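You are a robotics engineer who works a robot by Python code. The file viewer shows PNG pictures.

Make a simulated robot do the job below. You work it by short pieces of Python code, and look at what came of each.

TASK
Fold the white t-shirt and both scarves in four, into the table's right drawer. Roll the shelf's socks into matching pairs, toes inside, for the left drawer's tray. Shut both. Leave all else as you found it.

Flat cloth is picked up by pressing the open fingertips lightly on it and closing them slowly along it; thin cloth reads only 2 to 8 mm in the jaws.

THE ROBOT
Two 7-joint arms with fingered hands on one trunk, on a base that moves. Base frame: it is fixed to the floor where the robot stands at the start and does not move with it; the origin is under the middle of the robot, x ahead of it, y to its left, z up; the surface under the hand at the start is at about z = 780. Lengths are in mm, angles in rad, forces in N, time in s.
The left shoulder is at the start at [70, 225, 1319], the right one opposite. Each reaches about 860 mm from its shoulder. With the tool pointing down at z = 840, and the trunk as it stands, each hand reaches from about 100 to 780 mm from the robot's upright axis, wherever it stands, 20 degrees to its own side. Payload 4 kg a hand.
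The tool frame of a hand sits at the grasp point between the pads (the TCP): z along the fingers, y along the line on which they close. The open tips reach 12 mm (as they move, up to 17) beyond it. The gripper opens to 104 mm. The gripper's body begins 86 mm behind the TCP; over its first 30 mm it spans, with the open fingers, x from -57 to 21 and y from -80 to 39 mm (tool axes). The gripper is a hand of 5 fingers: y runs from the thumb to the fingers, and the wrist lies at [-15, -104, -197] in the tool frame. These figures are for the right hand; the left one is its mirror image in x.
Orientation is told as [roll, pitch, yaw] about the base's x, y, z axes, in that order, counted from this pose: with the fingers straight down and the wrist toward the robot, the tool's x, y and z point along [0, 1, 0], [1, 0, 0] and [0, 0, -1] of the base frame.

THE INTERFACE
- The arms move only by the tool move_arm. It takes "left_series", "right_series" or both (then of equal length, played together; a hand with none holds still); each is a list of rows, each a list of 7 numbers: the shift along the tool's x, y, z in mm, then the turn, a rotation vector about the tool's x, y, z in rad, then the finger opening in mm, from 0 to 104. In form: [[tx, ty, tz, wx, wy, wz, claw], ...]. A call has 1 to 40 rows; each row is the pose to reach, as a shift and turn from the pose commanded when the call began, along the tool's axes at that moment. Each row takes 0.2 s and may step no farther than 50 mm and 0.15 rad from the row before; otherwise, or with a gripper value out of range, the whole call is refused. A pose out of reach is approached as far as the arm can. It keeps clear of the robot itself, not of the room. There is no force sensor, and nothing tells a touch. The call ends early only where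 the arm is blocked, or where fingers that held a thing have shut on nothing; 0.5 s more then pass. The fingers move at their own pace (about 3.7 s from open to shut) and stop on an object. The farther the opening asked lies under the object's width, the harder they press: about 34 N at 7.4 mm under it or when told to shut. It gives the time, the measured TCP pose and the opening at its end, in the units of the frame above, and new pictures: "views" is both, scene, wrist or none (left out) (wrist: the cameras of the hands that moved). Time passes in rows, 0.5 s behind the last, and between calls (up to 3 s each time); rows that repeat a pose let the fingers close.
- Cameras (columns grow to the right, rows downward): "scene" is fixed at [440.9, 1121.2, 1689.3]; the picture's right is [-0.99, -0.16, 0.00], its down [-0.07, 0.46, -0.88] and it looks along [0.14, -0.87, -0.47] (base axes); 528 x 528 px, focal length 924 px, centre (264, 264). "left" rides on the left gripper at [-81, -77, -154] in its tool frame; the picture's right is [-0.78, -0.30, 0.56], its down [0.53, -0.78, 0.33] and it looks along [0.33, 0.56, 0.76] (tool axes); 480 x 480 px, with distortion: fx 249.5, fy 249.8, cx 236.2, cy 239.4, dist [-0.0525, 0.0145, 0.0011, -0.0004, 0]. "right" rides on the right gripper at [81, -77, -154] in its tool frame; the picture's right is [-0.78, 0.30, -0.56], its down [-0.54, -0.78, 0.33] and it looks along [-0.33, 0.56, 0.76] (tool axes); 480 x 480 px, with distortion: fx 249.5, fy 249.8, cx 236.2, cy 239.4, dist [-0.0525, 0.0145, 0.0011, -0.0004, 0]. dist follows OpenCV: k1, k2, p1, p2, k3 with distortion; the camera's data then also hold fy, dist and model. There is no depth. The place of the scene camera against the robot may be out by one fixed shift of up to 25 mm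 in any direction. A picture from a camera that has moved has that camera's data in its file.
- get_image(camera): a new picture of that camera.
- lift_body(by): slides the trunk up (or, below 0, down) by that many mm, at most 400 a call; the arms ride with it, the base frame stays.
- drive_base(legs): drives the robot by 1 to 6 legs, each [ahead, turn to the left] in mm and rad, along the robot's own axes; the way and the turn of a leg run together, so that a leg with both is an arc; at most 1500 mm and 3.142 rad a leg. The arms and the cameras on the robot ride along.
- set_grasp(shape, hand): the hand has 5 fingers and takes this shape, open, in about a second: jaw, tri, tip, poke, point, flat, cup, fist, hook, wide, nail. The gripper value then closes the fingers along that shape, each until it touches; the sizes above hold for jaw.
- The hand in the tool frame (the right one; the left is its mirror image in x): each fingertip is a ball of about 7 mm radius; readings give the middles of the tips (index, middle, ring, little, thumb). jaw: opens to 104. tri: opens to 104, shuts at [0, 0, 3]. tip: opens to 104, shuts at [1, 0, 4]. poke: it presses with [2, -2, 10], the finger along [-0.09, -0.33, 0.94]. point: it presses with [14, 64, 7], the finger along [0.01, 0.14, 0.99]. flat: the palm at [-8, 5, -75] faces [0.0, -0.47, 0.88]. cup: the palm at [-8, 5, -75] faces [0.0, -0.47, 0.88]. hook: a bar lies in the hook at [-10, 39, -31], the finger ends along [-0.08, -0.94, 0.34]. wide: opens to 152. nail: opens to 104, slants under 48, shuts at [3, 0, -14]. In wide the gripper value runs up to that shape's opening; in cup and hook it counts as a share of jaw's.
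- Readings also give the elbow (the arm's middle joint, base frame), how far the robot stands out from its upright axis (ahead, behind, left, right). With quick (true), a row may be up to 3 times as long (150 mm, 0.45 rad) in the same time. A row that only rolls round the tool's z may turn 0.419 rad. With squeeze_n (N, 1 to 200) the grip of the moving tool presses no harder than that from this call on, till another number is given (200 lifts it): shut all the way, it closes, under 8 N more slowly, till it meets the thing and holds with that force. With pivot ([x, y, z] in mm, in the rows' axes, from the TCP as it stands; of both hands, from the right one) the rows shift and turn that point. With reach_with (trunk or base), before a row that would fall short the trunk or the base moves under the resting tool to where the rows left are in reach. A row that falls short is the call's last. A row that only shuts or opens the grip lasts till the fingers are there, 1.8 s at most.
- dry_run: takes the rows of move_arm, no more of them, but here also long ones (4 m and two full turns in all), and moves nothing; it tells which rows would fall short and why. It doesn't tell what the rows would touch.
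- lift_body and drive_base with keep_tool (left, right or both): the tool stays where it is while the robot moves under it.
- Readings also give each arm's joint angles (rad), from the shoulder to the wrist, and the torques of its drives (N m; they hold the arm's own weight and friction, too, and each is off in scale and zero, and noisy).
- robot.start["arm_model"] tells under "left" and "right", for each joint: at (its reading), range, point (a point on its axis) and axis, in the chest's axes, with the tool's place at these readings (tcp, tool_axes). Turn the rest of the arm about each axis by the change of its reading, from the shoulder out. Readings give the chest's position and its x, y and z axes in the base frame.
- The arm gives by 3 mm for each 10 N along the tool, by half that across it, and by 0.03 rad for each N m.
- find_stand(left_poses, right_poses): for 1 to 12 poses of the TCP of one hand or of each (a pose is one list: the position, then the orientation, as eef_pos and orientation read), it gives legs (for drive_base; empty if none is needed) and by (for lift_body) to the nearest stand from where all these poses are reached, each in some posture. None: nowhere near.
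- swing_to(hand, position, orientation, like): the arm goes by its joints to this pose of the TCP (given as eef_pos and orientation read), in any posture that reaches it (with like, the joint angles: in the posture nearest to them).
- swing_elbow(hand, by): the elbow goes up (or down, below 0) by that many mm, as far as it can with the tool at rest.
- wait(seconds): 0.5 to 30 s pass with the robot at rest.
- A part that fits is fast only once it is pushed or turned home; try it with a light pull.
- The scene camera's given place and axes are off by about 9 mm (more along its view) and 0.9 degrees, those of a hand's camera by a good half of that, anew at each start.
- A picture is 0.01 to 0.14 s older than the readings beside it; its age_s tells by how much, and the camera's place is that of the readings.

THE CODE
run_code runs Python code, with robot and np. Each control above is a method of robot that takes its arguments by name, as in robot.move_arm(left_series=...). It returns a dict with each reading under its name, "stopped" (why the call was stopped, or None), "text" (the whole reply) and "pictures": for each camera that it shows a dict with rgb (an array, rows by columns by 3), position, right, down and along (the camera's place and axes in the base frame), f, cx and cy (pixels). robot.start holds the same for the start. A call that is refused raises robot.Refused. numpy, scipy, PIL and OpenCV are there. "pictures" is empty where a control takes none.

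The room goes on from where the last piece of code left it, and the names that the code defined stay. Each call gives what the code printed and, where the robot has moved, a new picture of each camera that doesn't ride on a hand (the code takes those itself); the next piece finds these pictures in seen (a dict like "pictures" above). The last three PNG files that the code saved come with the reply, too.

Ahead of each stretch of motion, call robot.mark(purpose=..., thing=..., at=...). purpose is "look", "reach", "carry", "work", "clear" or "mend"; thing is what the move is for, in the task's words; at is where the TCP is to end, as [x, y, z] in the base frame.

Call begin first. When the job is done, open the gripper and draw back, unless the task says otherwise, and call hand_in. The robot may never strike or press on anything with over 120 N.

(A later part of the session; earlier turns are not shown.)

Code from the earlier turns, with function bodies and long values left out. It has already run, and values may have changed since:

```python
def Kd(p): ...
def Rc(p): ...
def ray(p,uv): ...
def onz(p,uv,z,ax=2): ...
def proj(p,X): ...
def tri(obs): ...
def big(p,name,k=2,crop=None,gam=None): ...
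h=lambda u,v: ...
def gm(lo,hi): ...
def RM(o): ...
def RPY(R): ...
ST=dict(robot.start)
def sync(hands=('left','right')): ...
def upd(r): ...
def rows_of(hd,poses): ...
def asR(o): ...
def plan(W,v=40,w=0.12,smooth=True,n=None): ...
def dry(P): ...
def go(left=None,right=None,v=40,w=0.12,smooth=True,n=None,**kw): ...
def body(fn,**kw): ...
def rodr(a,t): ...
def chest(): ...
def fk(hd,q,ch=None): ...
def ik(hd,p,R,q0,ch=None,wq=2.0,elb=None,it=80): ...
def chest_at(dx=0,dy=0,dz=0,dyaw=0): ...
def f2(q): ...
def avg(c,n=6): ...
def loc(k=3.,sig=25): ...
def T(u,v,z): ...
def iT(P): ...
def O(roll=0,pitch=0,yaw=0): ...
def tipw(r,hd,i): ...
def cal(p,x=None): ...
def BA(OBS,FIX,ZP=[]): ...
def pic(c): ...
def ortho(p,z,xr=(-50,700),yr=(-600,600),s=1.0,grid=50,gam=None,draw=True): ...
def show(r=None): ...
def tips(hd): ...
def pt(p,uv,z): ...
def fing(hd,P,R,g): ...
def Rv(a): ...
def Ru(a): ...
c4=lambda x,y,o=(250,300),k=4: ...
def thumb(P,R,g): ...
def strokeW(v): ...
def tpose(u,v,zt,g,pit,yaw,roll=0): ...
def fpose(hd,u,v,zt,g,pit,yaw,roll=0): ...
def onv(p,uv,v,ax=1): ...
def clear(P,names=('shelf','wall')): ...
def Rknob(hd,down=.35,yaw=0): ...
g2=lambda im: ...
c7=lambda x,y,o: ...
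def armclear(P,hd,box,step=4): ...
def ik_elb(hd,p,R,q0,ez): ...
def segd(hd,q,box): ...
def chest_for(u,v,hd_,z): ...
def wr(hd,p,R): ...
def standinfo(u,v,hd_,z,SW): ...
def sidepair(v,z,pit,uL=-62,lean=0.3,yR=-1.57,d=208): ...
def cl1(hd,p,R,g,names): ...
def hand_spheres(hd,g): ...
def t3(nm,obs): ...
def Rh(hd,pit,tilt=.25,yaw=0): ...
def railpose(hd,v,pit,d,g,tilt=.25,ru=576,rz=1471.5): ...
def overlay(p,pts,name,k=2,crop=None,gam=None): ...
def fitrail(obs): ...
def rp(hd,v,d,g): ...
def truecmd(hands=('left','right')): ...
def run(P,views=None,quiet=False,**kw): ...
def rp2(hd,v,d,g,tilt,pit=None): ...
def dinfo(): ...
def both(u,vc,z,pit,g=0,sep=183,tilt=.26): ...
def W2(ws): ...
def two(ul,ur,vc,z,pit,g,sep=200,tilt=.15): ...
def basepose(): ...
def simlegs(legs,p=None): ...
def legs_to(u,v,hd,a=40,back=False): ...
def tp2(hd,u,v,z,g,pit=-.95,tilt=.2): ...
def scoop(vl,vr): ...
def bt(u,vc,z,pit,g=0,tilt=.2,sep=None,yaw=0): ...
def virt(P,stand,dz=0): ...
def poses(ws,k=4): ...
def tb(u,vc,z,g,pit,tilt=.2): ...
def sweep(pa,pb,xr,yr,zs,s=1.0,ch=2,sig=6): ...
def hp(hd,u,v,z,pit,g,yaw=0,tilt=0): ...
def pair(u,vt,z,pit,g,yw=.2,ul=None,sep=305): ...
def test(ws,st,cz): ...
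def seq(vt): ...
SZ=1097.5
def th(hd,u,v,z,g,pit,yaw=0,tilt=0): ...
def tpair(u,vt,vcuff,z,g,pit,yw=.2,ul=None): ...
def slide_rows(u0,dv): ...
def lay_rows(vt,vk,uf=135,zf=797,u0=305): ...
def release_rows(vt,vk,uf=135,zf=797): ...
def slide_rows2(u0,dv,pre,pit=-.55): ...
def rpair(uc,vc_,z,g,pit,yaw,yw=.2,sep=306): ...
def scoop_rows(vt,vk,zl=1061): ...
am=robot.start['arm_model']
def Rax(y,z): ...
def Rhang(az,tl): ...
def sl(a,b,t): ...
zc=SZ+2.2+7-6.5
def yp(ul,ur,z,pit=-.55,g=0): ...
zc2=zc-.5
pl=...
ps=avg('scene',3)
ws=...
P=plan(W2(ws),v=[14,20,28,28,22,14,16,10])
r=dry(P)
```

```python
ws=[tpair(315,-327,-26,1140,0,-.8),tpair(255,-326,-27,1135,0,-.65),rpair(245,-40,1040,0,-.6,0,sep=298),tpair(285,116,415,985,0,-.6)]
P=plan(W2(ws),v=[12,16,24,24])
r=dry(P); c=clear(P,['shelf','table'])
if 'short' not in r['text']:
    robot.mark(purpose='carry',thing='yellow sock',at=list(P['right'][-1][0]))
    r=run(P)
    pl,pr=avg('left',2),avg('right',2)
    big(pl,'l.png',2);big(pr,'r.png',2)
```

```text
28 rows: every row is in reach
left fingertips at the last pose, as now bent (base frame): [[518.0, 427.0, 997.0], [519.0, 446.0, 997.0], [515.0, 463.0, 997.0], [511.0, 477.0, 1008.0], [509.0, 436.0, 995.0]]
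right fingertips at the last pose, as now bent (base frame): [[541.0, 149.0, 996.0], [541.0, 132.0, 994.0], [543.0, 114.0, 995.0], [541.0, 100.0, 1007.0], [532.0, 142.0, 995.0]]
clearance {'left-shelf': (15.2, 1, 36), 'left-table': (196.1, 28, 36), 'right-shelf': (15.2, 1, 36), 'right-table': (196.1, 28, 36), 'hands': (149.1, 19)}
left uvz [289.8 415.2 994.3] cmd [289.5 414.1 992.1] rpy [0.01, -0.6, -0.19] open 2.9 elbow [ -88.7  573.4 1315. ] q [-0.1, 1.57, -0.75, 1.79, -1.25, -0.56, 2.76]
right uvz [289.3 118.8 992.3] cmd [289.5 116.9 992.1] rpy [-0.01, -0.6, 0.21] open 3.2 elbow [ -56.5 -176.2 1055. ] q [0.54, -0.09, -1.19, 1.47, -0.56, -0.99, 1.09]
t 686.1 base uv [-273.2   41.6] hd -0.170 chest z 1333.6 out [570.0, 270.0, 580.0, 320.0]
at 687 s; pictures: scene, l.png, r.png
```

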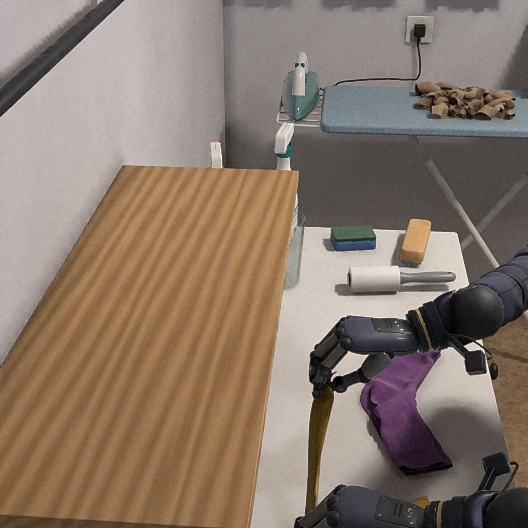

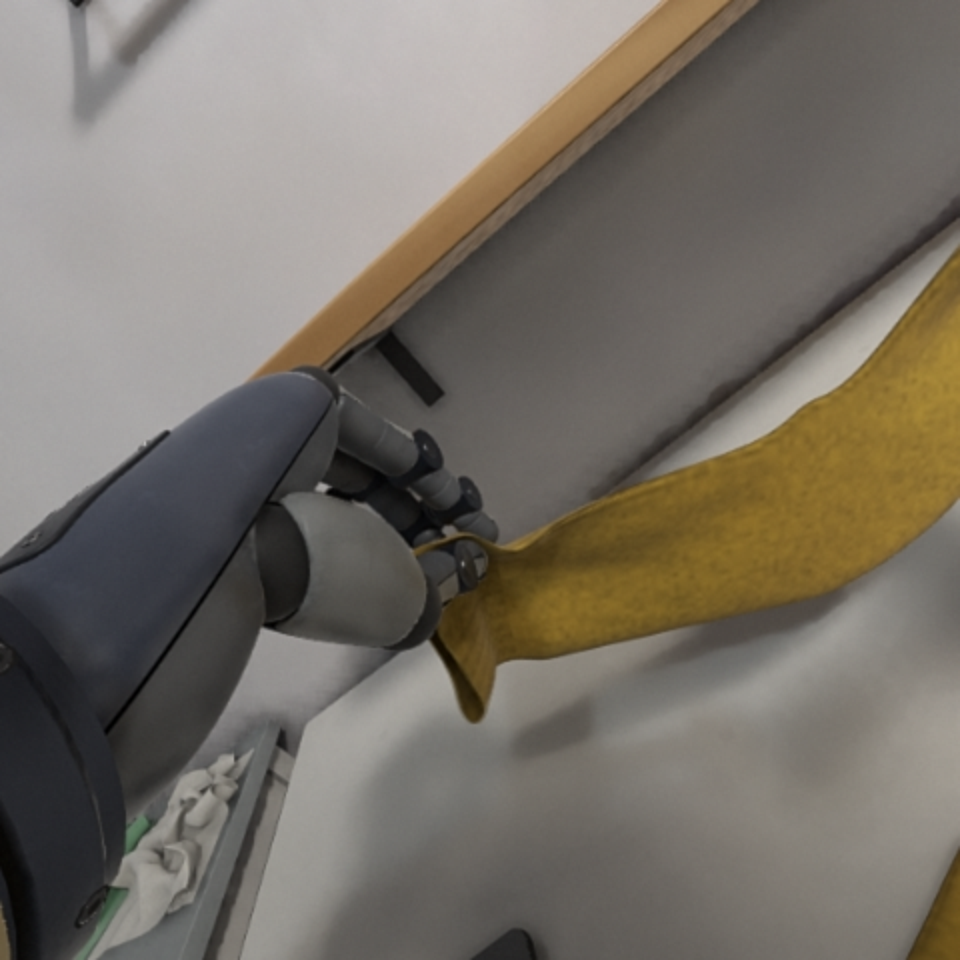

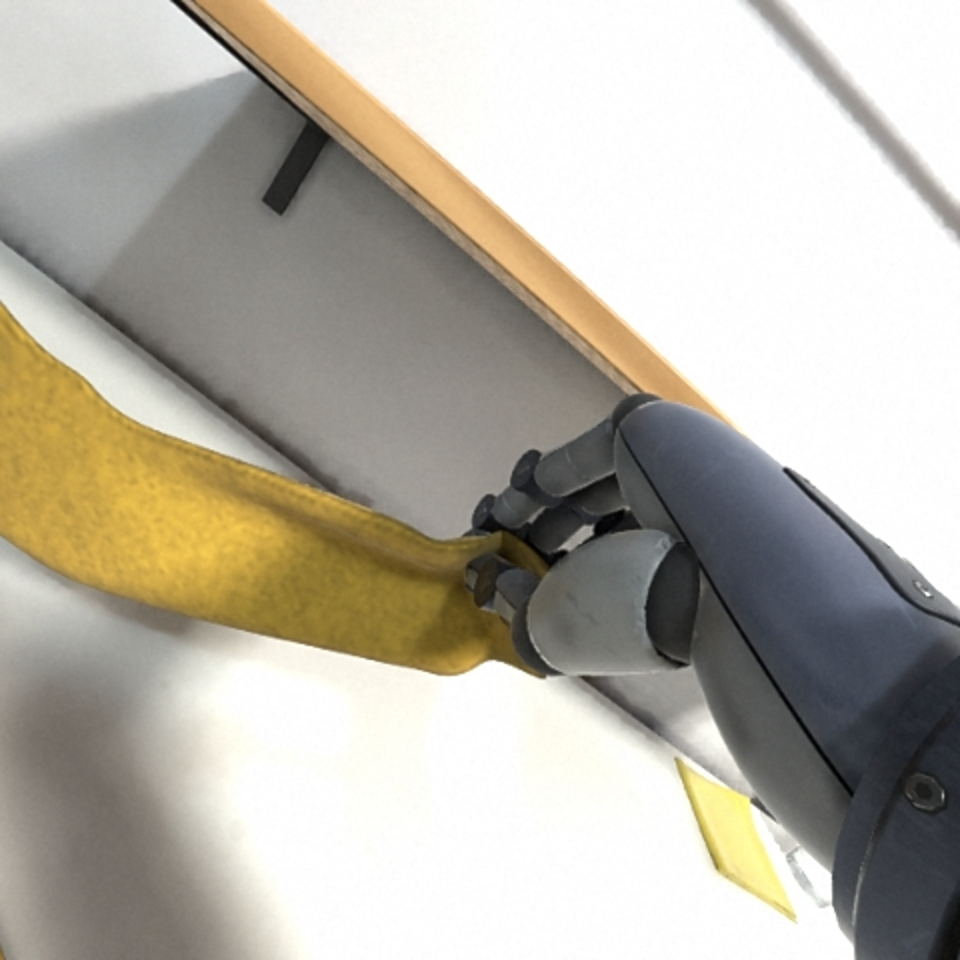

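```python
vt,vk=116,416
ws=[tpair(295,vt,vk,945,0,-.6),tpair(266,vt,vk,905,0,-.6),tpair(176,vt,vk,830,0,-.65),tpair(132,vt,vk,802,0,-.7)]
P=plan(W2(ws),v=[14,14,16,10])
r=dry(P); c=clear(P,['shelf','table'])
if 'short' not in r['text']:
    robot.mark(purpose='carry',thing='yellow sock',at=list(P['right'][-1][0]))
    r=run(P)
    pl,pr=avg('left',2),avg('right',2)
    big(pl,'l.png',2);big(pr,'r.png',2)
```

```text
20 rows: every row is in reach
left fingertips at the last pose, as now bent (base frame): [[365.0, 417.0, 816.0], [365.0, 436.0, 815.0], [361.0, 453.0, 814.0], [357.0, 467.0, 825.0], [355.0, 426.0, 813.0]]
right fingertips at the last pose, as now bent (base frame): [[388.0, 137.0, 815.0], [388.0, 118.0, 812.0], [389.0, 102.0, 813.0], [386.0, 87.0, 824.0], [379.0, 130.0, 813.0]]
clearance {'left-shelf': (59.0, 1, 32), 'left-table': (13.1, 20, 36), 'right-shelf': (59.0, 1, 32), 'right-table': (13.1, 20, 36), 'hands': (150.7, 1)}
left uvz [135.7 416.2 812.2] cmd [135.8 415.2 809.5] rpy [-0.0, -0.7, -0.2] open 2.9 elbow [-141.2  543.3 1179. ] q [-0.29, 1.13, -0.98, 1.39, -1.75, -1.04, 2.96]
right uvz [136.2 117.8 810.1] cmd [135.8 116.8 809.5] rpy [-0.0, -0.7, 0.2] open 3.2 elbow [-164.6 -186.1 1009. ] q [0.21, 0.0, -1.46, 1.21, -1.28, -0.98, 1.79]
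t 691.6 base uv [-273.2   41.6] hd -0.170 chest z 1333.6 out [410.0, 270.0, 560.0, 310.0]
at 692 s; pictures: scene, l.png, r.png
```

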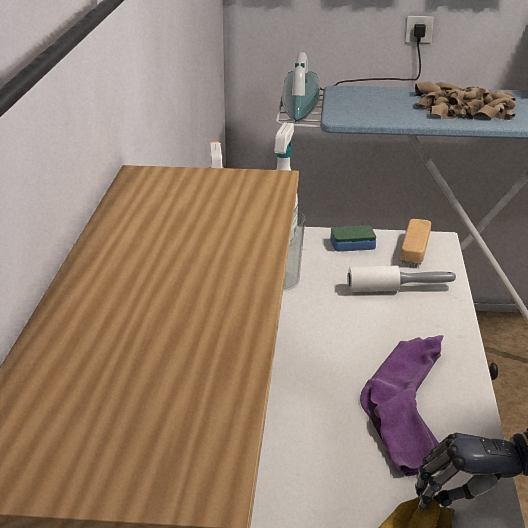

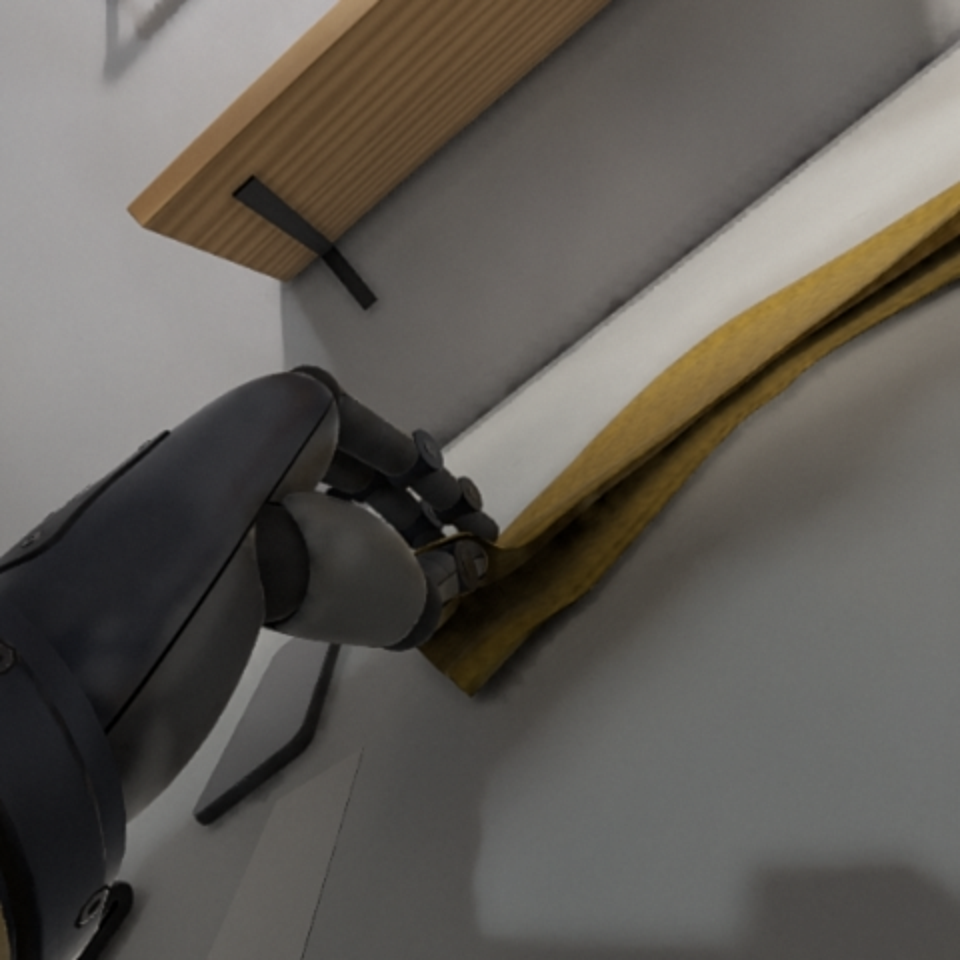

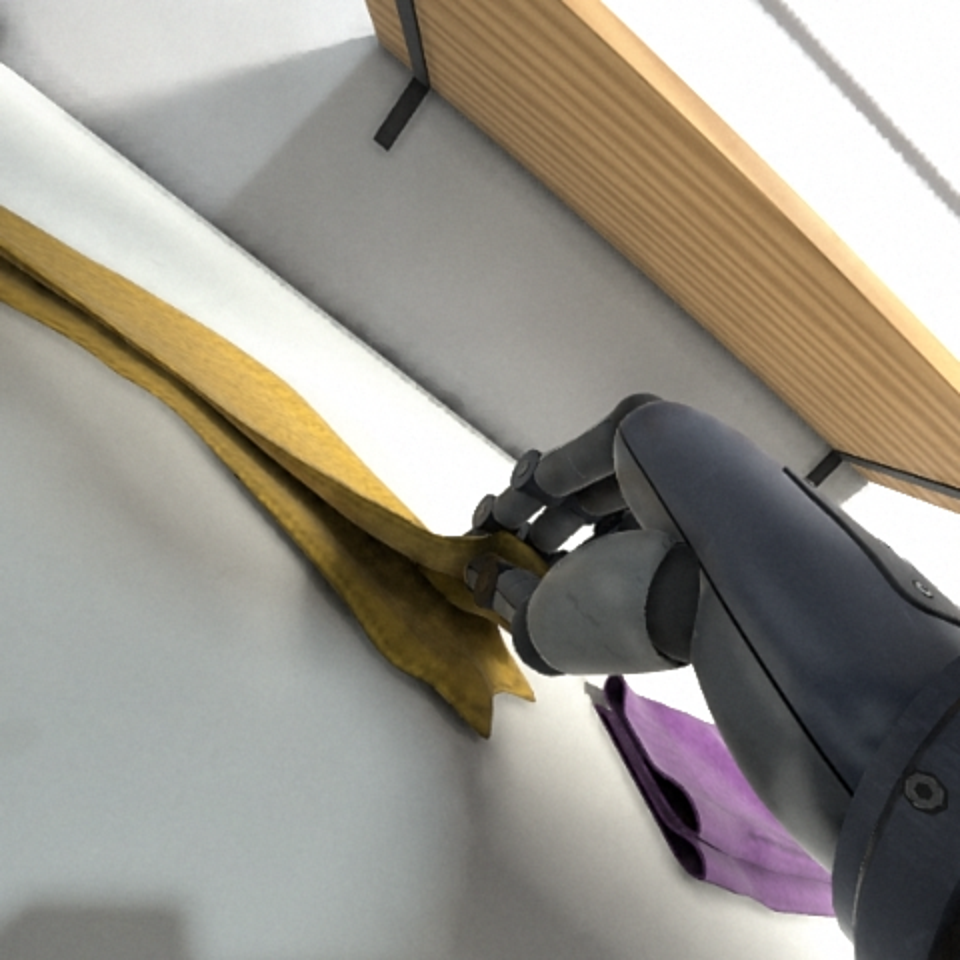

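```python
print(am['left']['range'],am['right']['range'])
ws=release_rows(116,416,132,803)
ws[-1]=tpair(150,116,400,930,0,-.35)
P=plan(W2(ws),v=[8,9,14,28],n=[4,4,0,0])
r=dry(P); c=clear(P,['shelf','table'])
if 'short' not in r['text']:
    robot.mark(purpose='clear',thing='yellow sock',at=list(P['right'][-1][0]))
    r=run(P)
    pl,pr=avg('left',4),avg('right',4)
    big(pl,'l.png',2);big(pr,'r.png',2)
```

```text
[[-1.15192, 2.96706], [-0.40143, 2.56563], [-2.56563, 2.56563], [0.03491, 2.51327], [-2.86234, 2.86234], [-2.00713, 2.00713], [-3.00197, 3.00197]] [[-1.15192, 2.96706], [-0.40143, 2.56563], [-2.56563, 2.56563], [0.03491, 2.51327], [-2.86234, 2.86234], [-2.00713, 2.00713], [-3.00197, 3.00197]]
15 rows: every row is in reach
left fingertips at the last pose, as now bent (base frame): [[387.0, 402.0, 938.0], [387.0, 421.0, 938.0], [383.0, 438.0, 939.0], [383.0, 452.0, 951.0], [377.0, 411.0, 939.0]]
right fingertips at the last pose, as now bent (base frame): [[409.0, 140.0, 937.0], [408.0, 121.0, 936.0], [410.0, 105.0, 937.0], [411.0, 91.0, 950.0], [401.0, 132.0, 939.0]]
clearance {'left-shelf': (184.0, 15, 35), 'left-table': (7.6, 7, 36), 'right-shelf': (184.0, 15, 35), 'right-table': (7.6, 7, 36), 'hands': (124.5, 15)}
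left uvz [156.  399.9 936.7] cmd [156.1 398.8 935.8] rpy [0.01, -0.35, -0.2] open 0.0 elbow [ -79.9  570.7 1357. ] q [-0.34, 1.71, -0.87, 2.02, -1.11, -0.72, 2.65]
right uvz [156.4 118.8 935.8] cmd [156.1 117.2 935.8] rpy [0.0, -0.35, 0.2] open 0.0 elbow [-125.3 -183.  1021. ] q [0.32, -0.03, -1.27, 1.71, -0.52, -1.25, 0.98]
t 696.8 base uv [-273.2   41.6] hd -0.170 chest z 1333.7 out [440.0, 270.0, 590.0, 310.0]
at 697 s; pictures: scene, l.png, r.png
```

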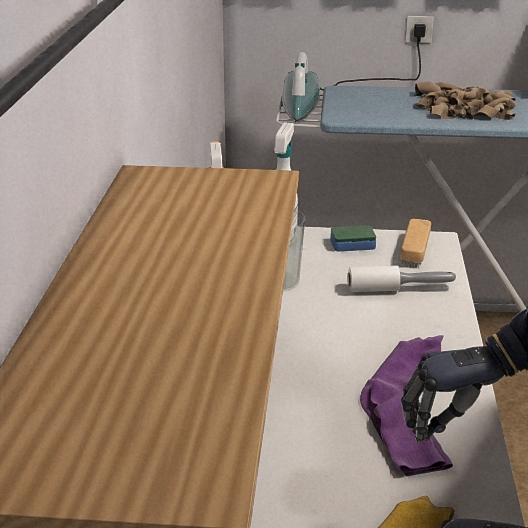

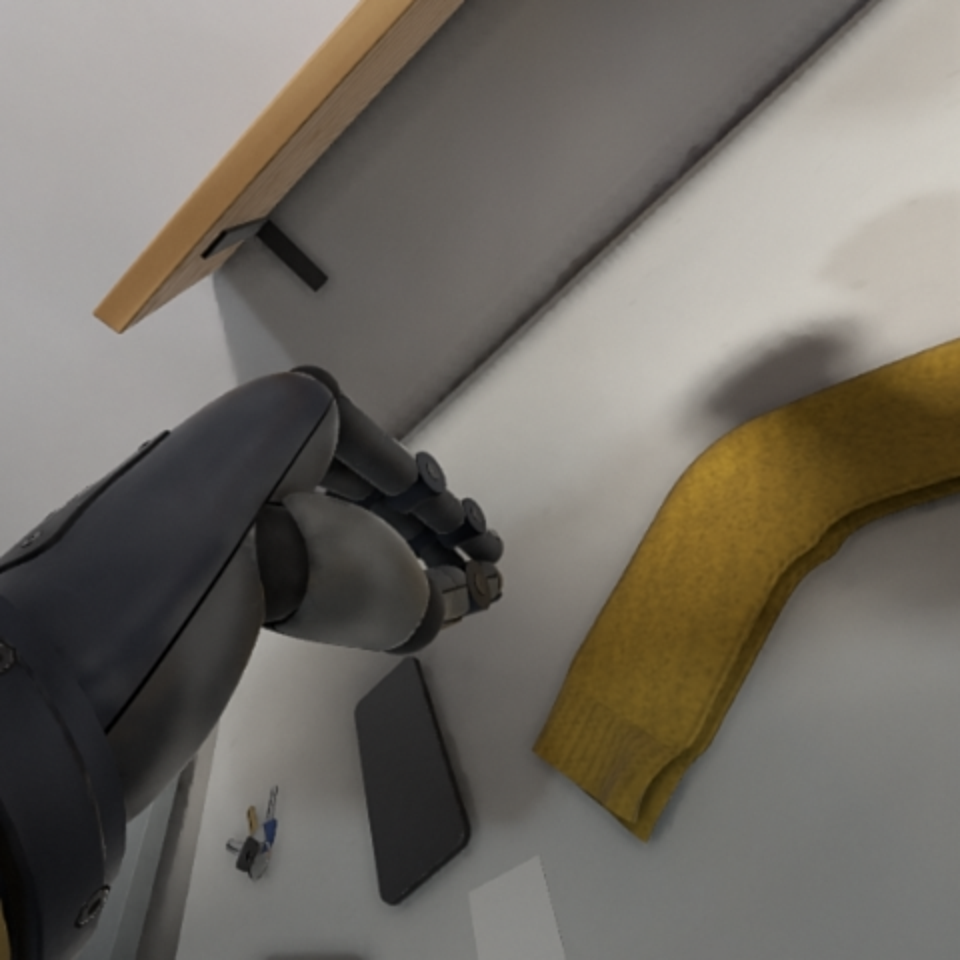

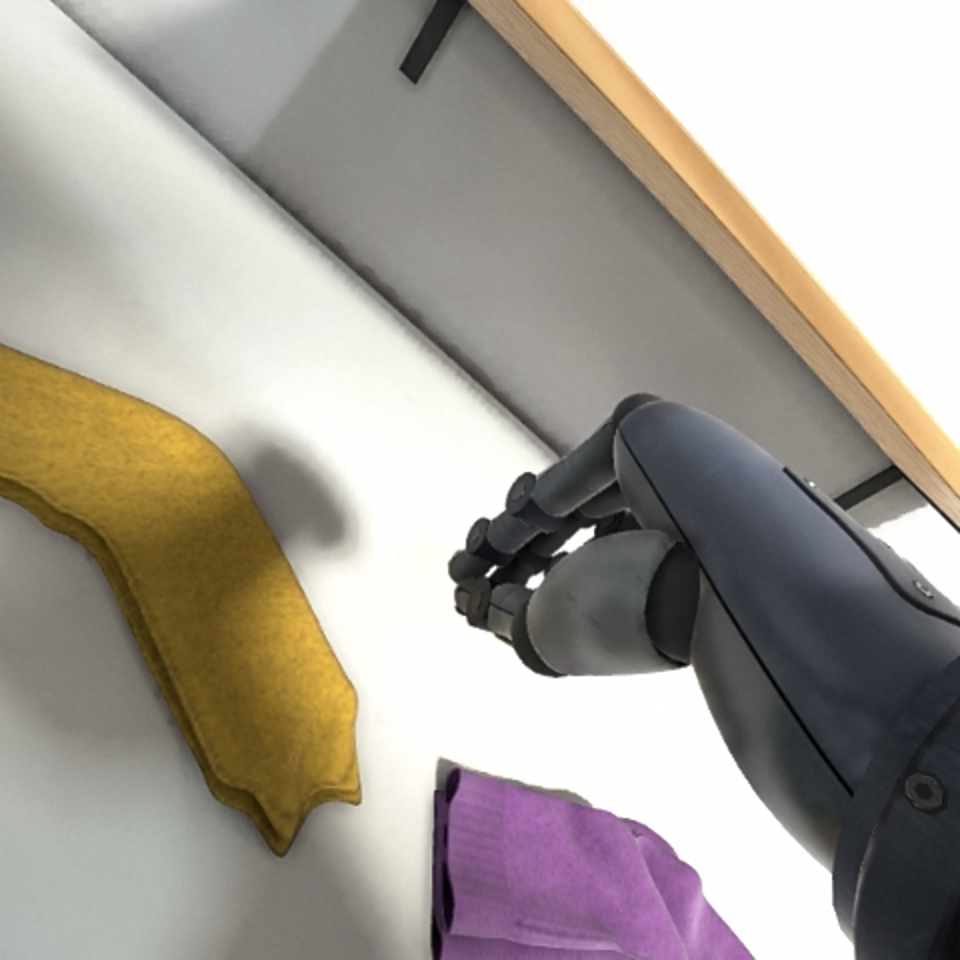

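```python
ps=avg('scene',4)
A=ortho(pr,783,xr=(-50,400),yr=(-100,560),s=1.5); B=ortho(pl,783,xr=(-50,400),yr=(-100,660),s=1.5,gam=lambda a:(255*(a/255.)**.7).astype(np.uint8))
A.save('a.png');B.save('b.png')
ortho(ps,784,xr=(-50,400),yr=(-600,150),s=1.5).save('c.png')
```

```text
at 697 s; pictures: a.png, b.png, c.png
```

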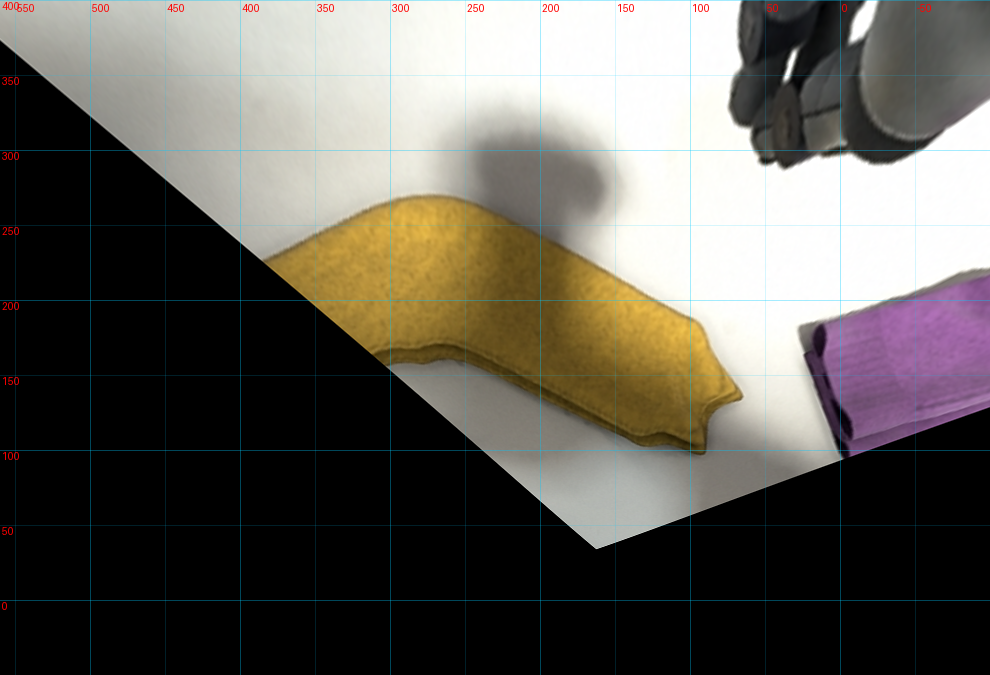

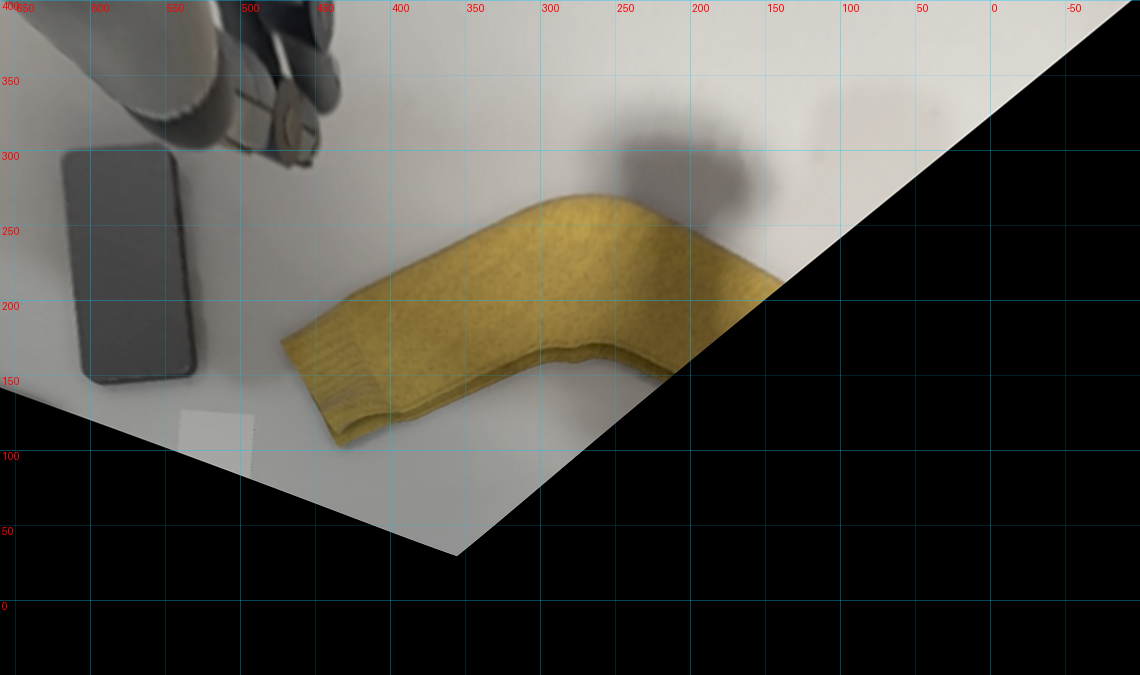

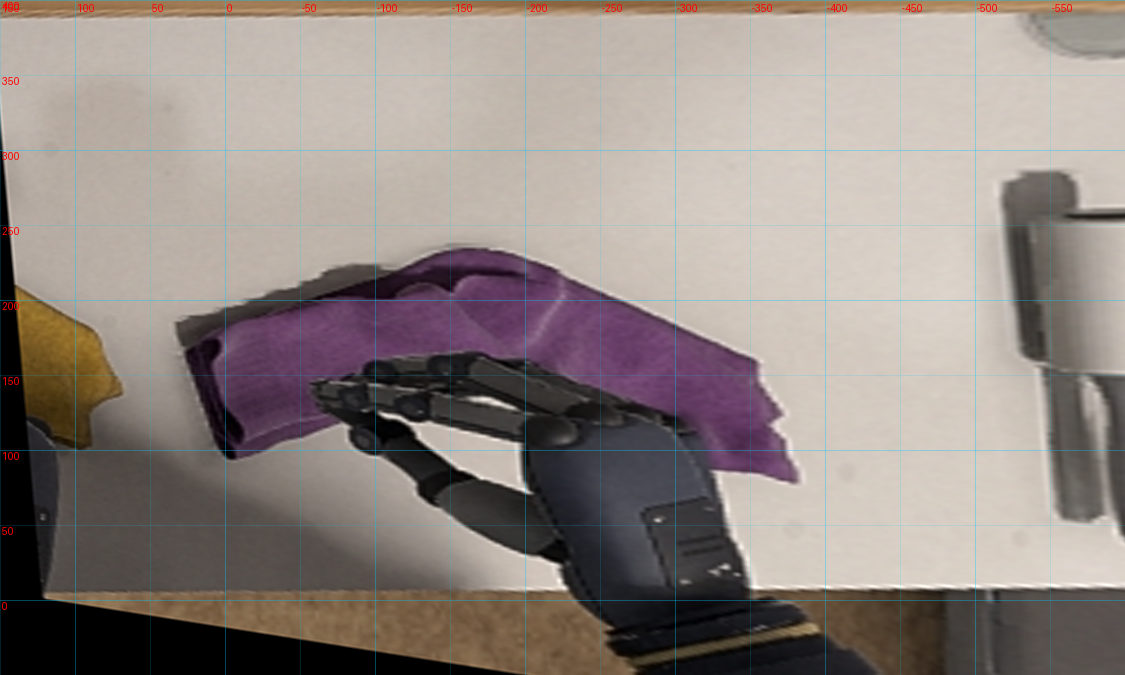

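```python
def flipws(u,v,yaw,edge=False,pe=.9,w=55):
    d=np.array([np.cos(yaw),np.sin(yaw)]); f=lambda s,z,g,p:{'right':th('right',u+d[0]*s,v+d[1]*s,z,g,p,yaw)}
    a=[f(-42,790,66,-.9),f(-42,747,66,-.95),f(-9,770,40,-.95)] if edge else [f(-20,850,60,-.3),f(-20,788,60,-.3)]
    return a+[f(0,788,0,-.8 if edge else -.65),f(w*.4,830,0,-.2),f(w*1.1,835,0,.5),f(w*1.6,815,0,pe),f(w*2.2,860,30,pe)]
for st in[(-273,42,-.17),(-380,0,0),(-450,0,0),(-520,0,0)]:
  for cz in(1333,1230,1130):
    out=[]
    for ws in(flipws(0,-250,0,True),flipws(100,-250,0),flipws(170,-230,.5),flipws(200,-190,.9)):
        r=robot.dry_run(right_series=rows_of('right',virt(poses(ws,3),st,cz-ST['chest position'][2])['right']))
        l=[l for l in r['text'].split('\n') if 'fingertips' not in l][0]
        out.append('ok' if 'every row' in l else l[28:125])
    print(st,cz); [print('    ',o) for o in out]
```

```text
(-273, 42, -0.17) 1333
     ok
     ok
      row 16, 17, 18, 19 (row 16: the arm is stretched; short by 6.0 mm and 0.07 rad; the last pose is
      row 16, 17, 18, 19 (row 16: the arm is stretched; short by 9.0 mm and 0.105 rad; the last pose i
(-273, 42, -0.17) 1230
     ok
     ok
      row 19 (row 19: the arm is stretched; short by 5.0 mm and 0.0 rad; the last pose is in reach wit
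      row 18, 19 (row 18: the arm would meet the robot's body; short by 10.0 mm and 0.0 rad; another p
(-273, 42, -0.17) 1130
      row 12, 13, 14, 15, 16, 17, 18, 19, 20, 21, 22 (row 12: joint 4 at its end (1 is at the shoulder
      row 1 (row 1: joint 4 at its end (1 is at the shoulder); short by 37.0 mm and 0.017 rad; another
     ok
     ok
(-380, 0, 0) 1333
     ok
      row 16, 17, 18, 19 (row 16: the arm is stretched; short by 9.0 mm and 0.105 rad; the last pose i
      row 15, 16, 17, 18, 19 (row 15: joint 4 at its end (1 is at the shoulder); short by 14.0 mm and 
      row 14, 15, 16, 17, 18, 19 (row 14: the arm is stretched; short by 8.0 mm and 0.087 rad; no clea
(-380, 0, 0) 1230
     ok
      row 18, 19 (row 18: the arm is stretched; short by 13.0 mm and 0.0 rad; the last pose is in reac
      row 16, 17, 18, 19 (row 16: the arm is stretched; short by 14.0 mm and 0.157 rad; no clear postu
      row 15, 16, 17, 18, 19 (row 15: the arm is stretched; short by 6.0 mm and 0.07 rad; no clear pos
(-380, 0, 0) 1130
      row 12, 13, 14 (row 12: joint 4 at its end (1 is at the shoulder); short by 8.0 mm and 0.087 rad
     ok
      row 16, 17, 18, 19 (row 16: the arm is stretched; short by 6.0 mm and 0.07 rad; no clear posture
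      row 16, 17, 18, 19 (row 16: the arm is stretched; short by 9.0 mm and 0.105 rad; no clear postur
(-450, 0, 0) 1333
      row 20, 21, 22 (row 20: the arm is stretched; short by 13.0 mm and 0.017 rad; the last pose is i
      row 14, 15, 16, 17, 18, 19 (row 14: the arm is stretched; short by 4.0 mm and 0.035 rad; no clea
      row 13, 14, 15, 16, 17, 18, 19 (row 13: the arm is stretched; short by 9.0 mm and 0.157 rad; no 
      row 7, 12, 13, 14, 15, 16, 17, 18, 19 (row 7: the arm is stretched; short by 5.0 mm and 0.122 ra
(-450, 0, 0) 1230
     ok
      row 15, 16, 17, 18, 19 (row 15: the arm is stretched; short by 5.0 mm and 0.035 rad; no clear po
      row 14, 15, 16, 17, 18, 19 (row 14: the arm is stretched; short by 12.0 mm and 0.122 rad; no cle
      row 13, 14, 15, 16, 17, 18, 19 (row 13: the arm is stretched; short by 6.0 mm and 0.105 rad; no 
(-450, 0, 0) 1130
     ok
      row 16, 17, 18, 19 (row 16: the arm is stretched; short by 10.0 mm and 0.105 rad; no clear postu
      row 14, 15, 16, 17, 18, 19 (row 14: the arm is stretched; short by 5.0 mm and 0.052 rad; no clea
      row 14, 15, 16, 17, 18, 19 (row 14: the arm is stretched; short by 12.0 mm and 0.14 rad; no clea
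(-520, 0, 0) 1333
      row 18, 19, 20, 21, 22 (row 18: the arm is stretched; short by 8.0 mm and 0.087 rad; no clear po
      row 13, 14, 15, 16, 17, 18, 19 (row 13: the arm is stretched; short by 9.0 mm and 0.14 rad; no c
      row 12, 13, 14, 15, 16, 17, 18, 19 (row 12: joint 3 at its end (1 is at the shoulder); short by 
      row 1, 2, 3, 4, 5, 6, 7, 8, 9, 10, 11, 12, 13, 14, 15, 16, 17, 18, 19 (row 1: joint 3 at its end
(-520, 0, 0) 1230
      row 19, 20, 21, 22 (row 19: the arm is stretched; short by 8.0 mm and 0.087 rad; no clear postur
      row 14, 15, 16, 17, 18, 19 (row 14: the arm is stretched; short by 12.0 mm and 0.14 rad; no clea
      row 12, 13, 14, 15, 16, 17, 18, 19 (row 12: the arm is stretched; short by 3.0 mm and 0.052 rad;
      row 7, 11, 12, 13, 14, 15, 16, 17, 18, 19 (row 7: the arm is stretched; short by 2.0 mm and 0.05
(-520, 0, 0) 1130
      row 20, 21, 22 (row 20: the arm is stretched; short by 18.0 mm and 0.0 rad; no clear posture rea
      row 14, 15, 16, 17, 18, 19 (row 14: the arm is stretched; short by 7.0 mm and 0.07 rad; no clear
      row 13, 14, 15, 16, 17, 18, 19 (row 13: the arm is stretched; short by 12.0 mm and 0.209 rad; no
      row 12, 13, 14, 15, 16, 17, 18, 19 (row 12: the arm is stretched; short by 9.0 mm and 0.14 rad;
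at 697 s; pictures: scene
```

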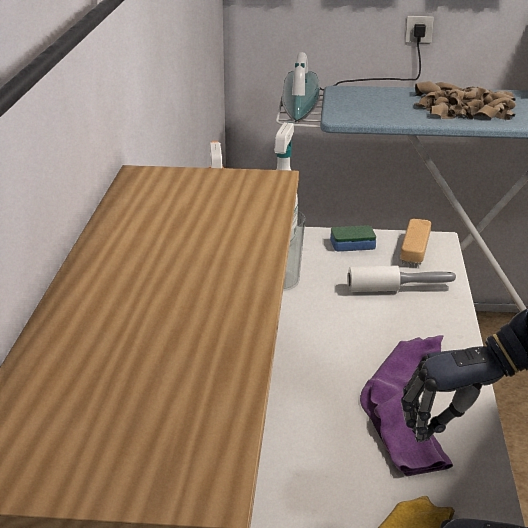

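```python
def rot2(a): return np.array([[np.cos(a),-np.sin(a)],[np.sin(a),np.cos(a)]])
def slideturn(A,B,H,H1,ang,z,yr=(.45,-.25),yl=(0,-.6),n=6,lead=.6,pit=-.5):
    A,B,H,H1=map(np.array,(A,B,H,H1)); ws=[]
    for t in np.linspace(0,1,n+1):
        tt=min(1,t/lead); tt=tt*(2-tt); ta=t**1.3
        c=H+(H1-H)*tt; a=c+rot2(ang*ta)@(A-H); b=c+rot2(ang*ta)@(B-H)
        ws.append({'right':th('right',*a,z,0,pit,yr[0]+(yr[1]-yr[0])*ta),'left':th('left',*b,z,0,pit,yl[0]+(yl[1]-yl[0])*ta)})
    print('A',a.round(),'B',b.round()); return ws
def up(w,dz,g=None): return {hd:(p+[0,0,dz],R,g_ if g is None else g) for hd,(p,R,g_) in w.items()}
zt=780+4.4+7-7
sw=slideturn((135,-315),(142,-18),(190,-165),(189,-262),np.radians(-68),zt)
ws=[up(sw[0],70),up(sw[0],20)]+sw
test(ws,basepose(),1253)
```

```text
A [  29. -267.] B [ 307. -162.]
[-273.2   41.6   -0.2] 1253 ['every row is in reach']
at 697 s; pictures: scene
```

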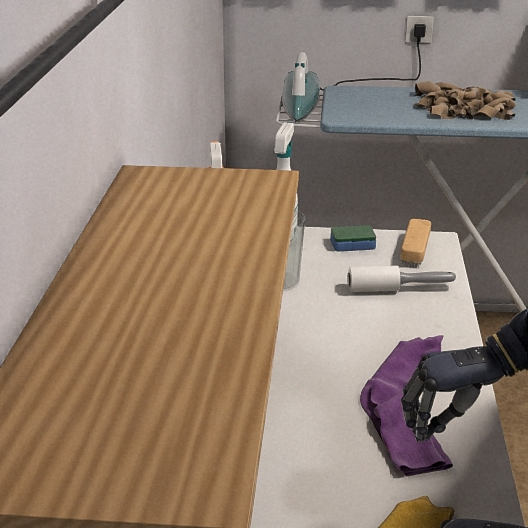

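```python
robot.mark(purpose='reach',thing='purple socks',at=list(sw[0]['right'][0]))
body('lift_body',by=-80)
ws=[up(sw[0],60),up(sw[0],18),sw[0],sw[0],sw[1]]
P=plan(W2(ws),v=[42,20,8,8,12],n=[0,0,0,1,0])
r=dry(P); c=clear(P,['shelf','table'])
if 'short' not in r['text']:
    r=run(P)
    pl,pr,ps=avg('left',2),avg('right',2),avg('scene',3)
    big(pl,'l.png',2);big(pr,'r.png',2);big(ps,'s.png',4,crop=(280,260,528,528))
```

```text
left uvz [156.  399.  857.9] cmd [156.  399.  857.9] rpy [0.0, -0.35, -0.2] open 0.0 elbow [ -79.9  570.7 1277. ] q [-0.34, 1.72, -0.87, 2.03, -1.1, -0.73, 2.64]
right uvz [156.7 118.6 856.6] cmd [156.7 118.6 856.6] rpy [0.0, -0.35, 0.2] open 0.0 elbow [-124.4 -185.1  940. ] q [0.32, -0.02, -1.27, 1.72, -0.51, -1.25, 0.98]
t 698.3 base uv [-273.2   41.6] hd -0.170 chest z 1253.0 out [440.0, 270.0, 590.0, 310.0]
30 rows: every row is in reach
left fingertips at the last pose, as now bent (base frame): [[424.0, -54.0, 792.0], [422.0, -36.0, 791.0], [422.0, -19.0, 794.0], [417.0, -4.0, 806.0], [414.0, -47.0, 789.0]]
right fingertips at the last pose, as now bent (base frame): [[402.0, -333.0, 790.0], [409.0, -350.0, 792.0], [415.0, -365.0, 794.0], [418.0, -381.0, 806.0], [397.0, -345.0, 789.0]]
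clearance {'left-shelf': (218.0, 1, 35), 'left-table': (-4.4, 30, 36), 'right-shelf': (218.4, 1, 35), 'right-table': (-4.4, 30, 36), 'hands': (125.2, 1)}
left uvz [163.  -59.6 793.1] cmd [164.  -60.2 791. ] rpy [-0.0, -0.5, -0.05] open 0.0 elbow [-104.8  283.8  927. ] q [0.12, 0.18, -1.12, 1.7, -0.93, -1.27, 1.44]
right uvz [ 122.7 -352.1  792.1] cmd [ 122.5 -352.1  791. ] rpy [-0.0, -0.5, 0.39] open 0.0 elbow [-304.3 -466.2 1077. ] q [-0.21, 1.04, -0.45, 1.74, -0.35, 0.13, 1.13]
t 704.8 base uv [-273.2   41.6] hd -0.170 chest z 1253.5 out [490.0, 270.0, 310.0, 610.0]
at 706 s; pictures: scene, l.png, r.png, s.png
```

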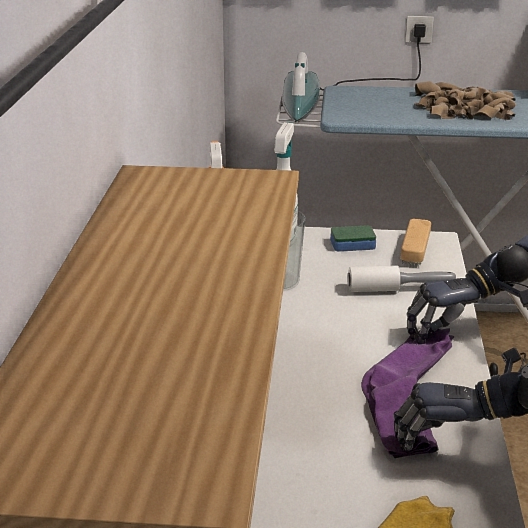

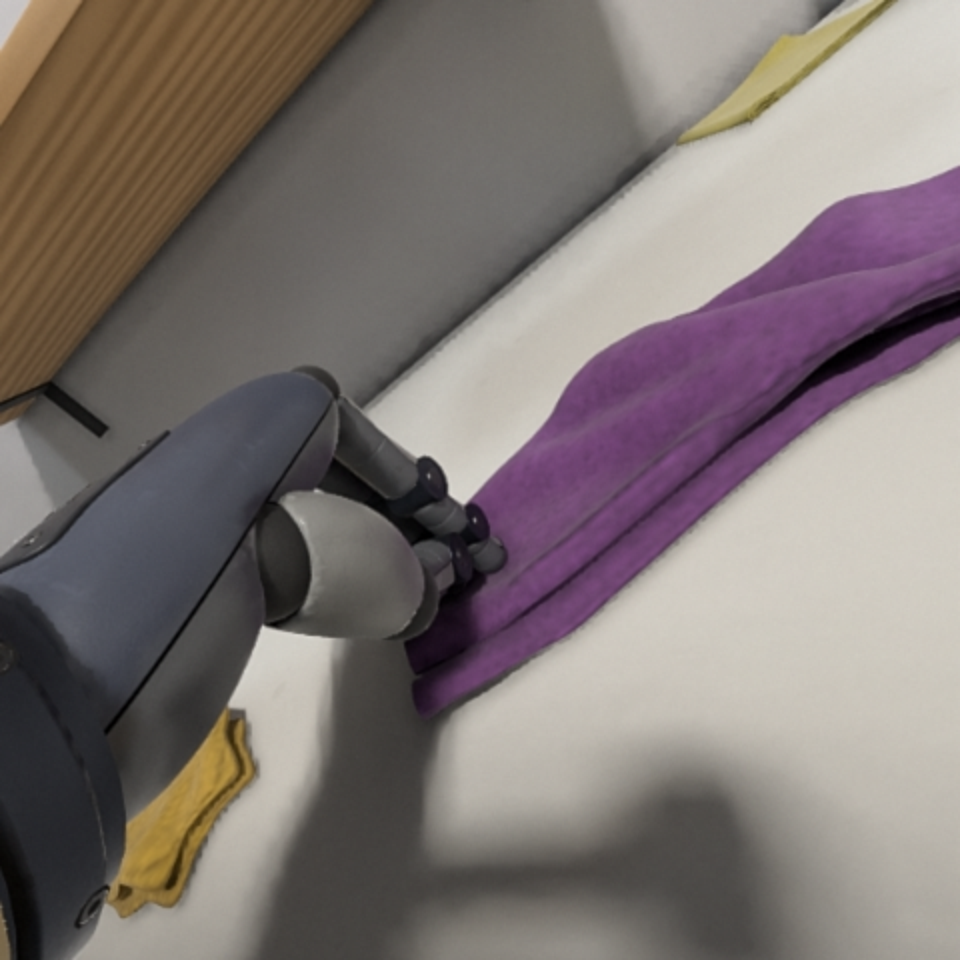

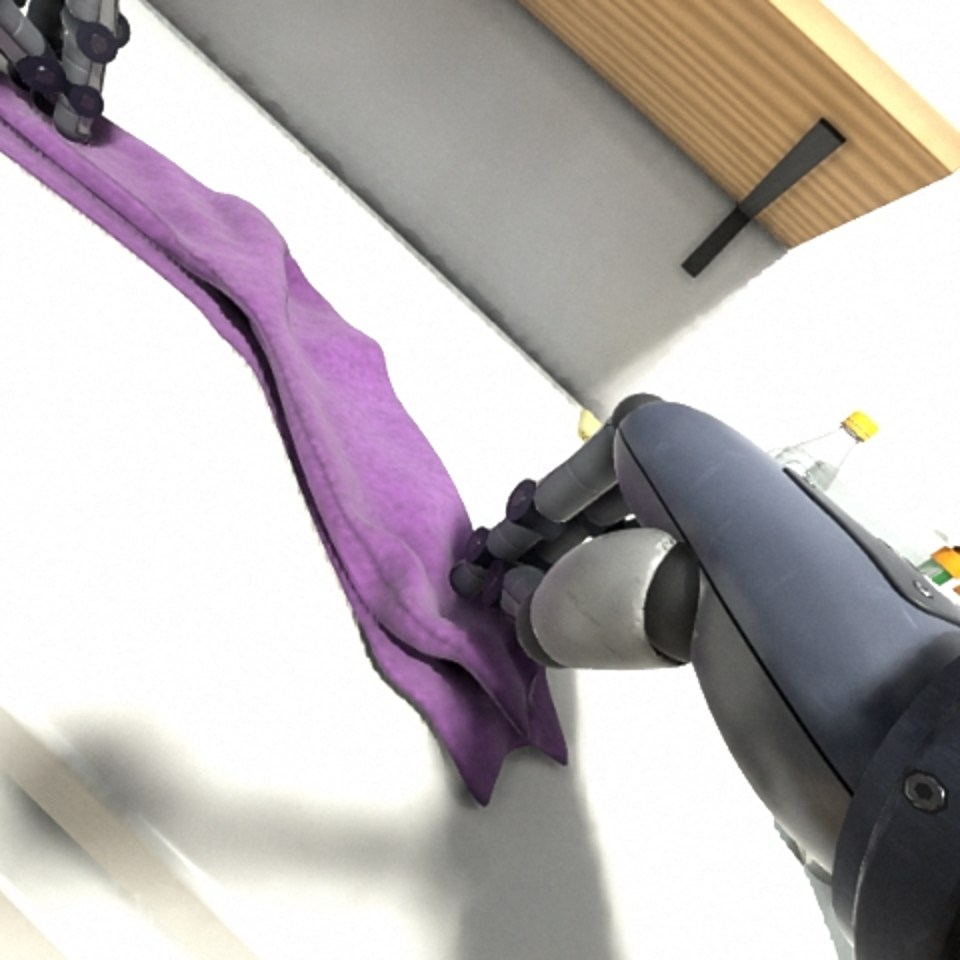

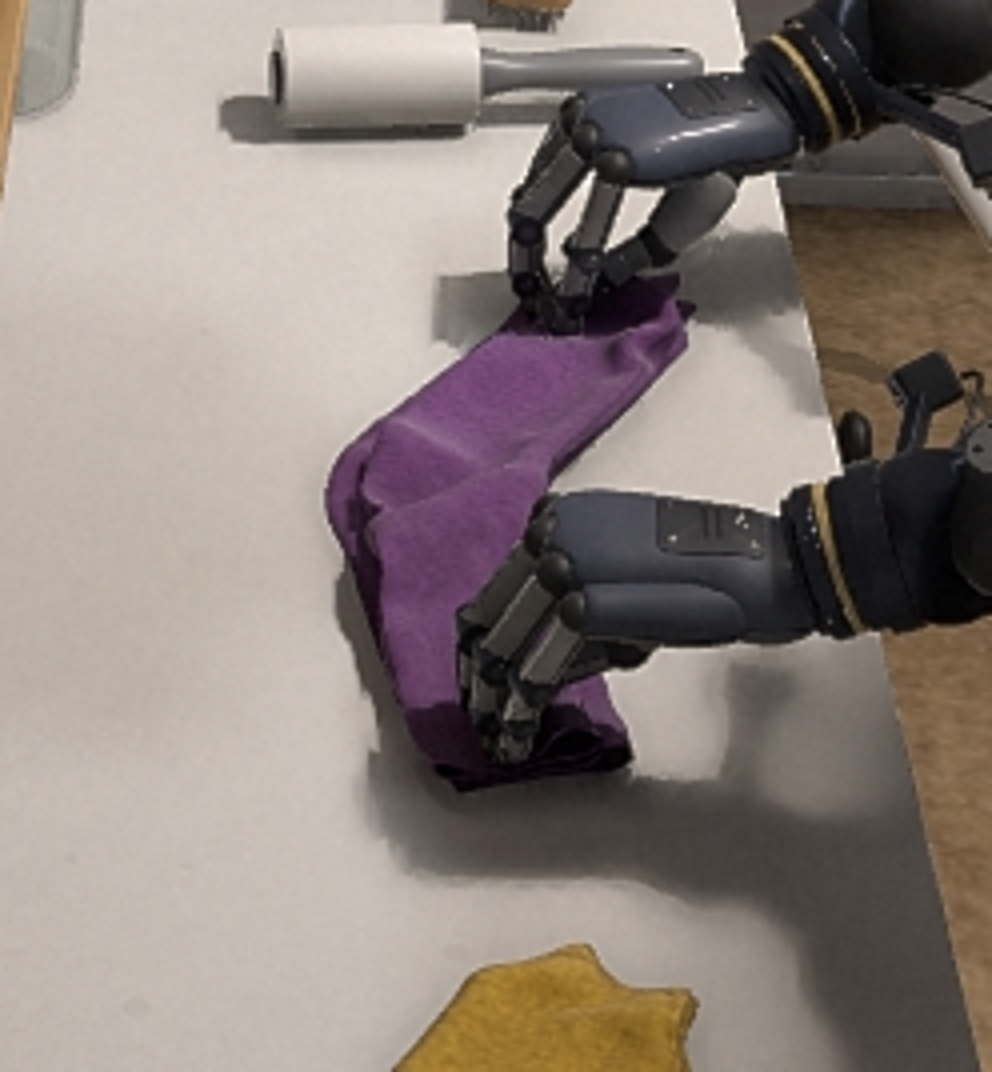

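```python
P=plan(W2(sw[2:]),v=12)
r=dry(P); c=clear(P,['shelf','table'])
if 'short' not in r['text']:
    robot.mark(purpose='work',thing='purple socks',at=list(P['right'][-1][0]))
    r=run(P)
    pl,pr,ps=avg('left',2),avg('right',2),avg('scene',3)
    big(pl,'l.png',2);big(pr,'r.png',2);big(ps,'s.png',4,crop=(280,260,528,528))
```

```text
16 rows: every row is in reach
left fingertips at the last pose, as now bent (base frame): [[571.0, -148.0, 791.0], [582.0, -132.0, 792.0], [588.0, -117.0, 793.0], [592.0, -102.0, 805.0], [579.0, -143.0, 799.0]]
right fingertips at the last pose, as now bent (base frame): [[307.0, -260.0, 789.0], [309.0, -280.0, 792.0], [301.0, -293.0, 793.0], [294.0, -307.0, 804.0], [309.0, -269.0, 797.0]]
clearance {'left-shelf': (181.2, 16, 49), 'left-table': (-4.4, 16, 36), 'right-shelf': (293.9, 1, 35), 'right-table': (-4.4, 16, 36), 'hands': (124.5, 16)}
left uvz [ 311.  -164.9  793.4] cmd [ 311.7 -165.4  791. ] rpy [0.0, -0.5, -0.6] open 0.0 elbow [ 30.4 241.4 981. ] q [0.58, 0.13, -1.15, 1.22, -0.46, -0.56, 1.22]
right uvz [  35.5 -269.6  792.7] cmd [  34.4 -268.5  791. ] rpy [-0.01, -0.5, -0.25] open 0.0 elbow [-445.1 -220.8  996. ] q [-0.73, 0.2, -0.1, 2.13, -0.71, -0.35, 0.85]
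t 711.7 base uv [-273.2   41.6] hd -0.169 chest z 1253.6 out [640.0, 270.0, 310.0, 370.0]
at 713 s; pictures: scene, l.png, r.png, s.png
```

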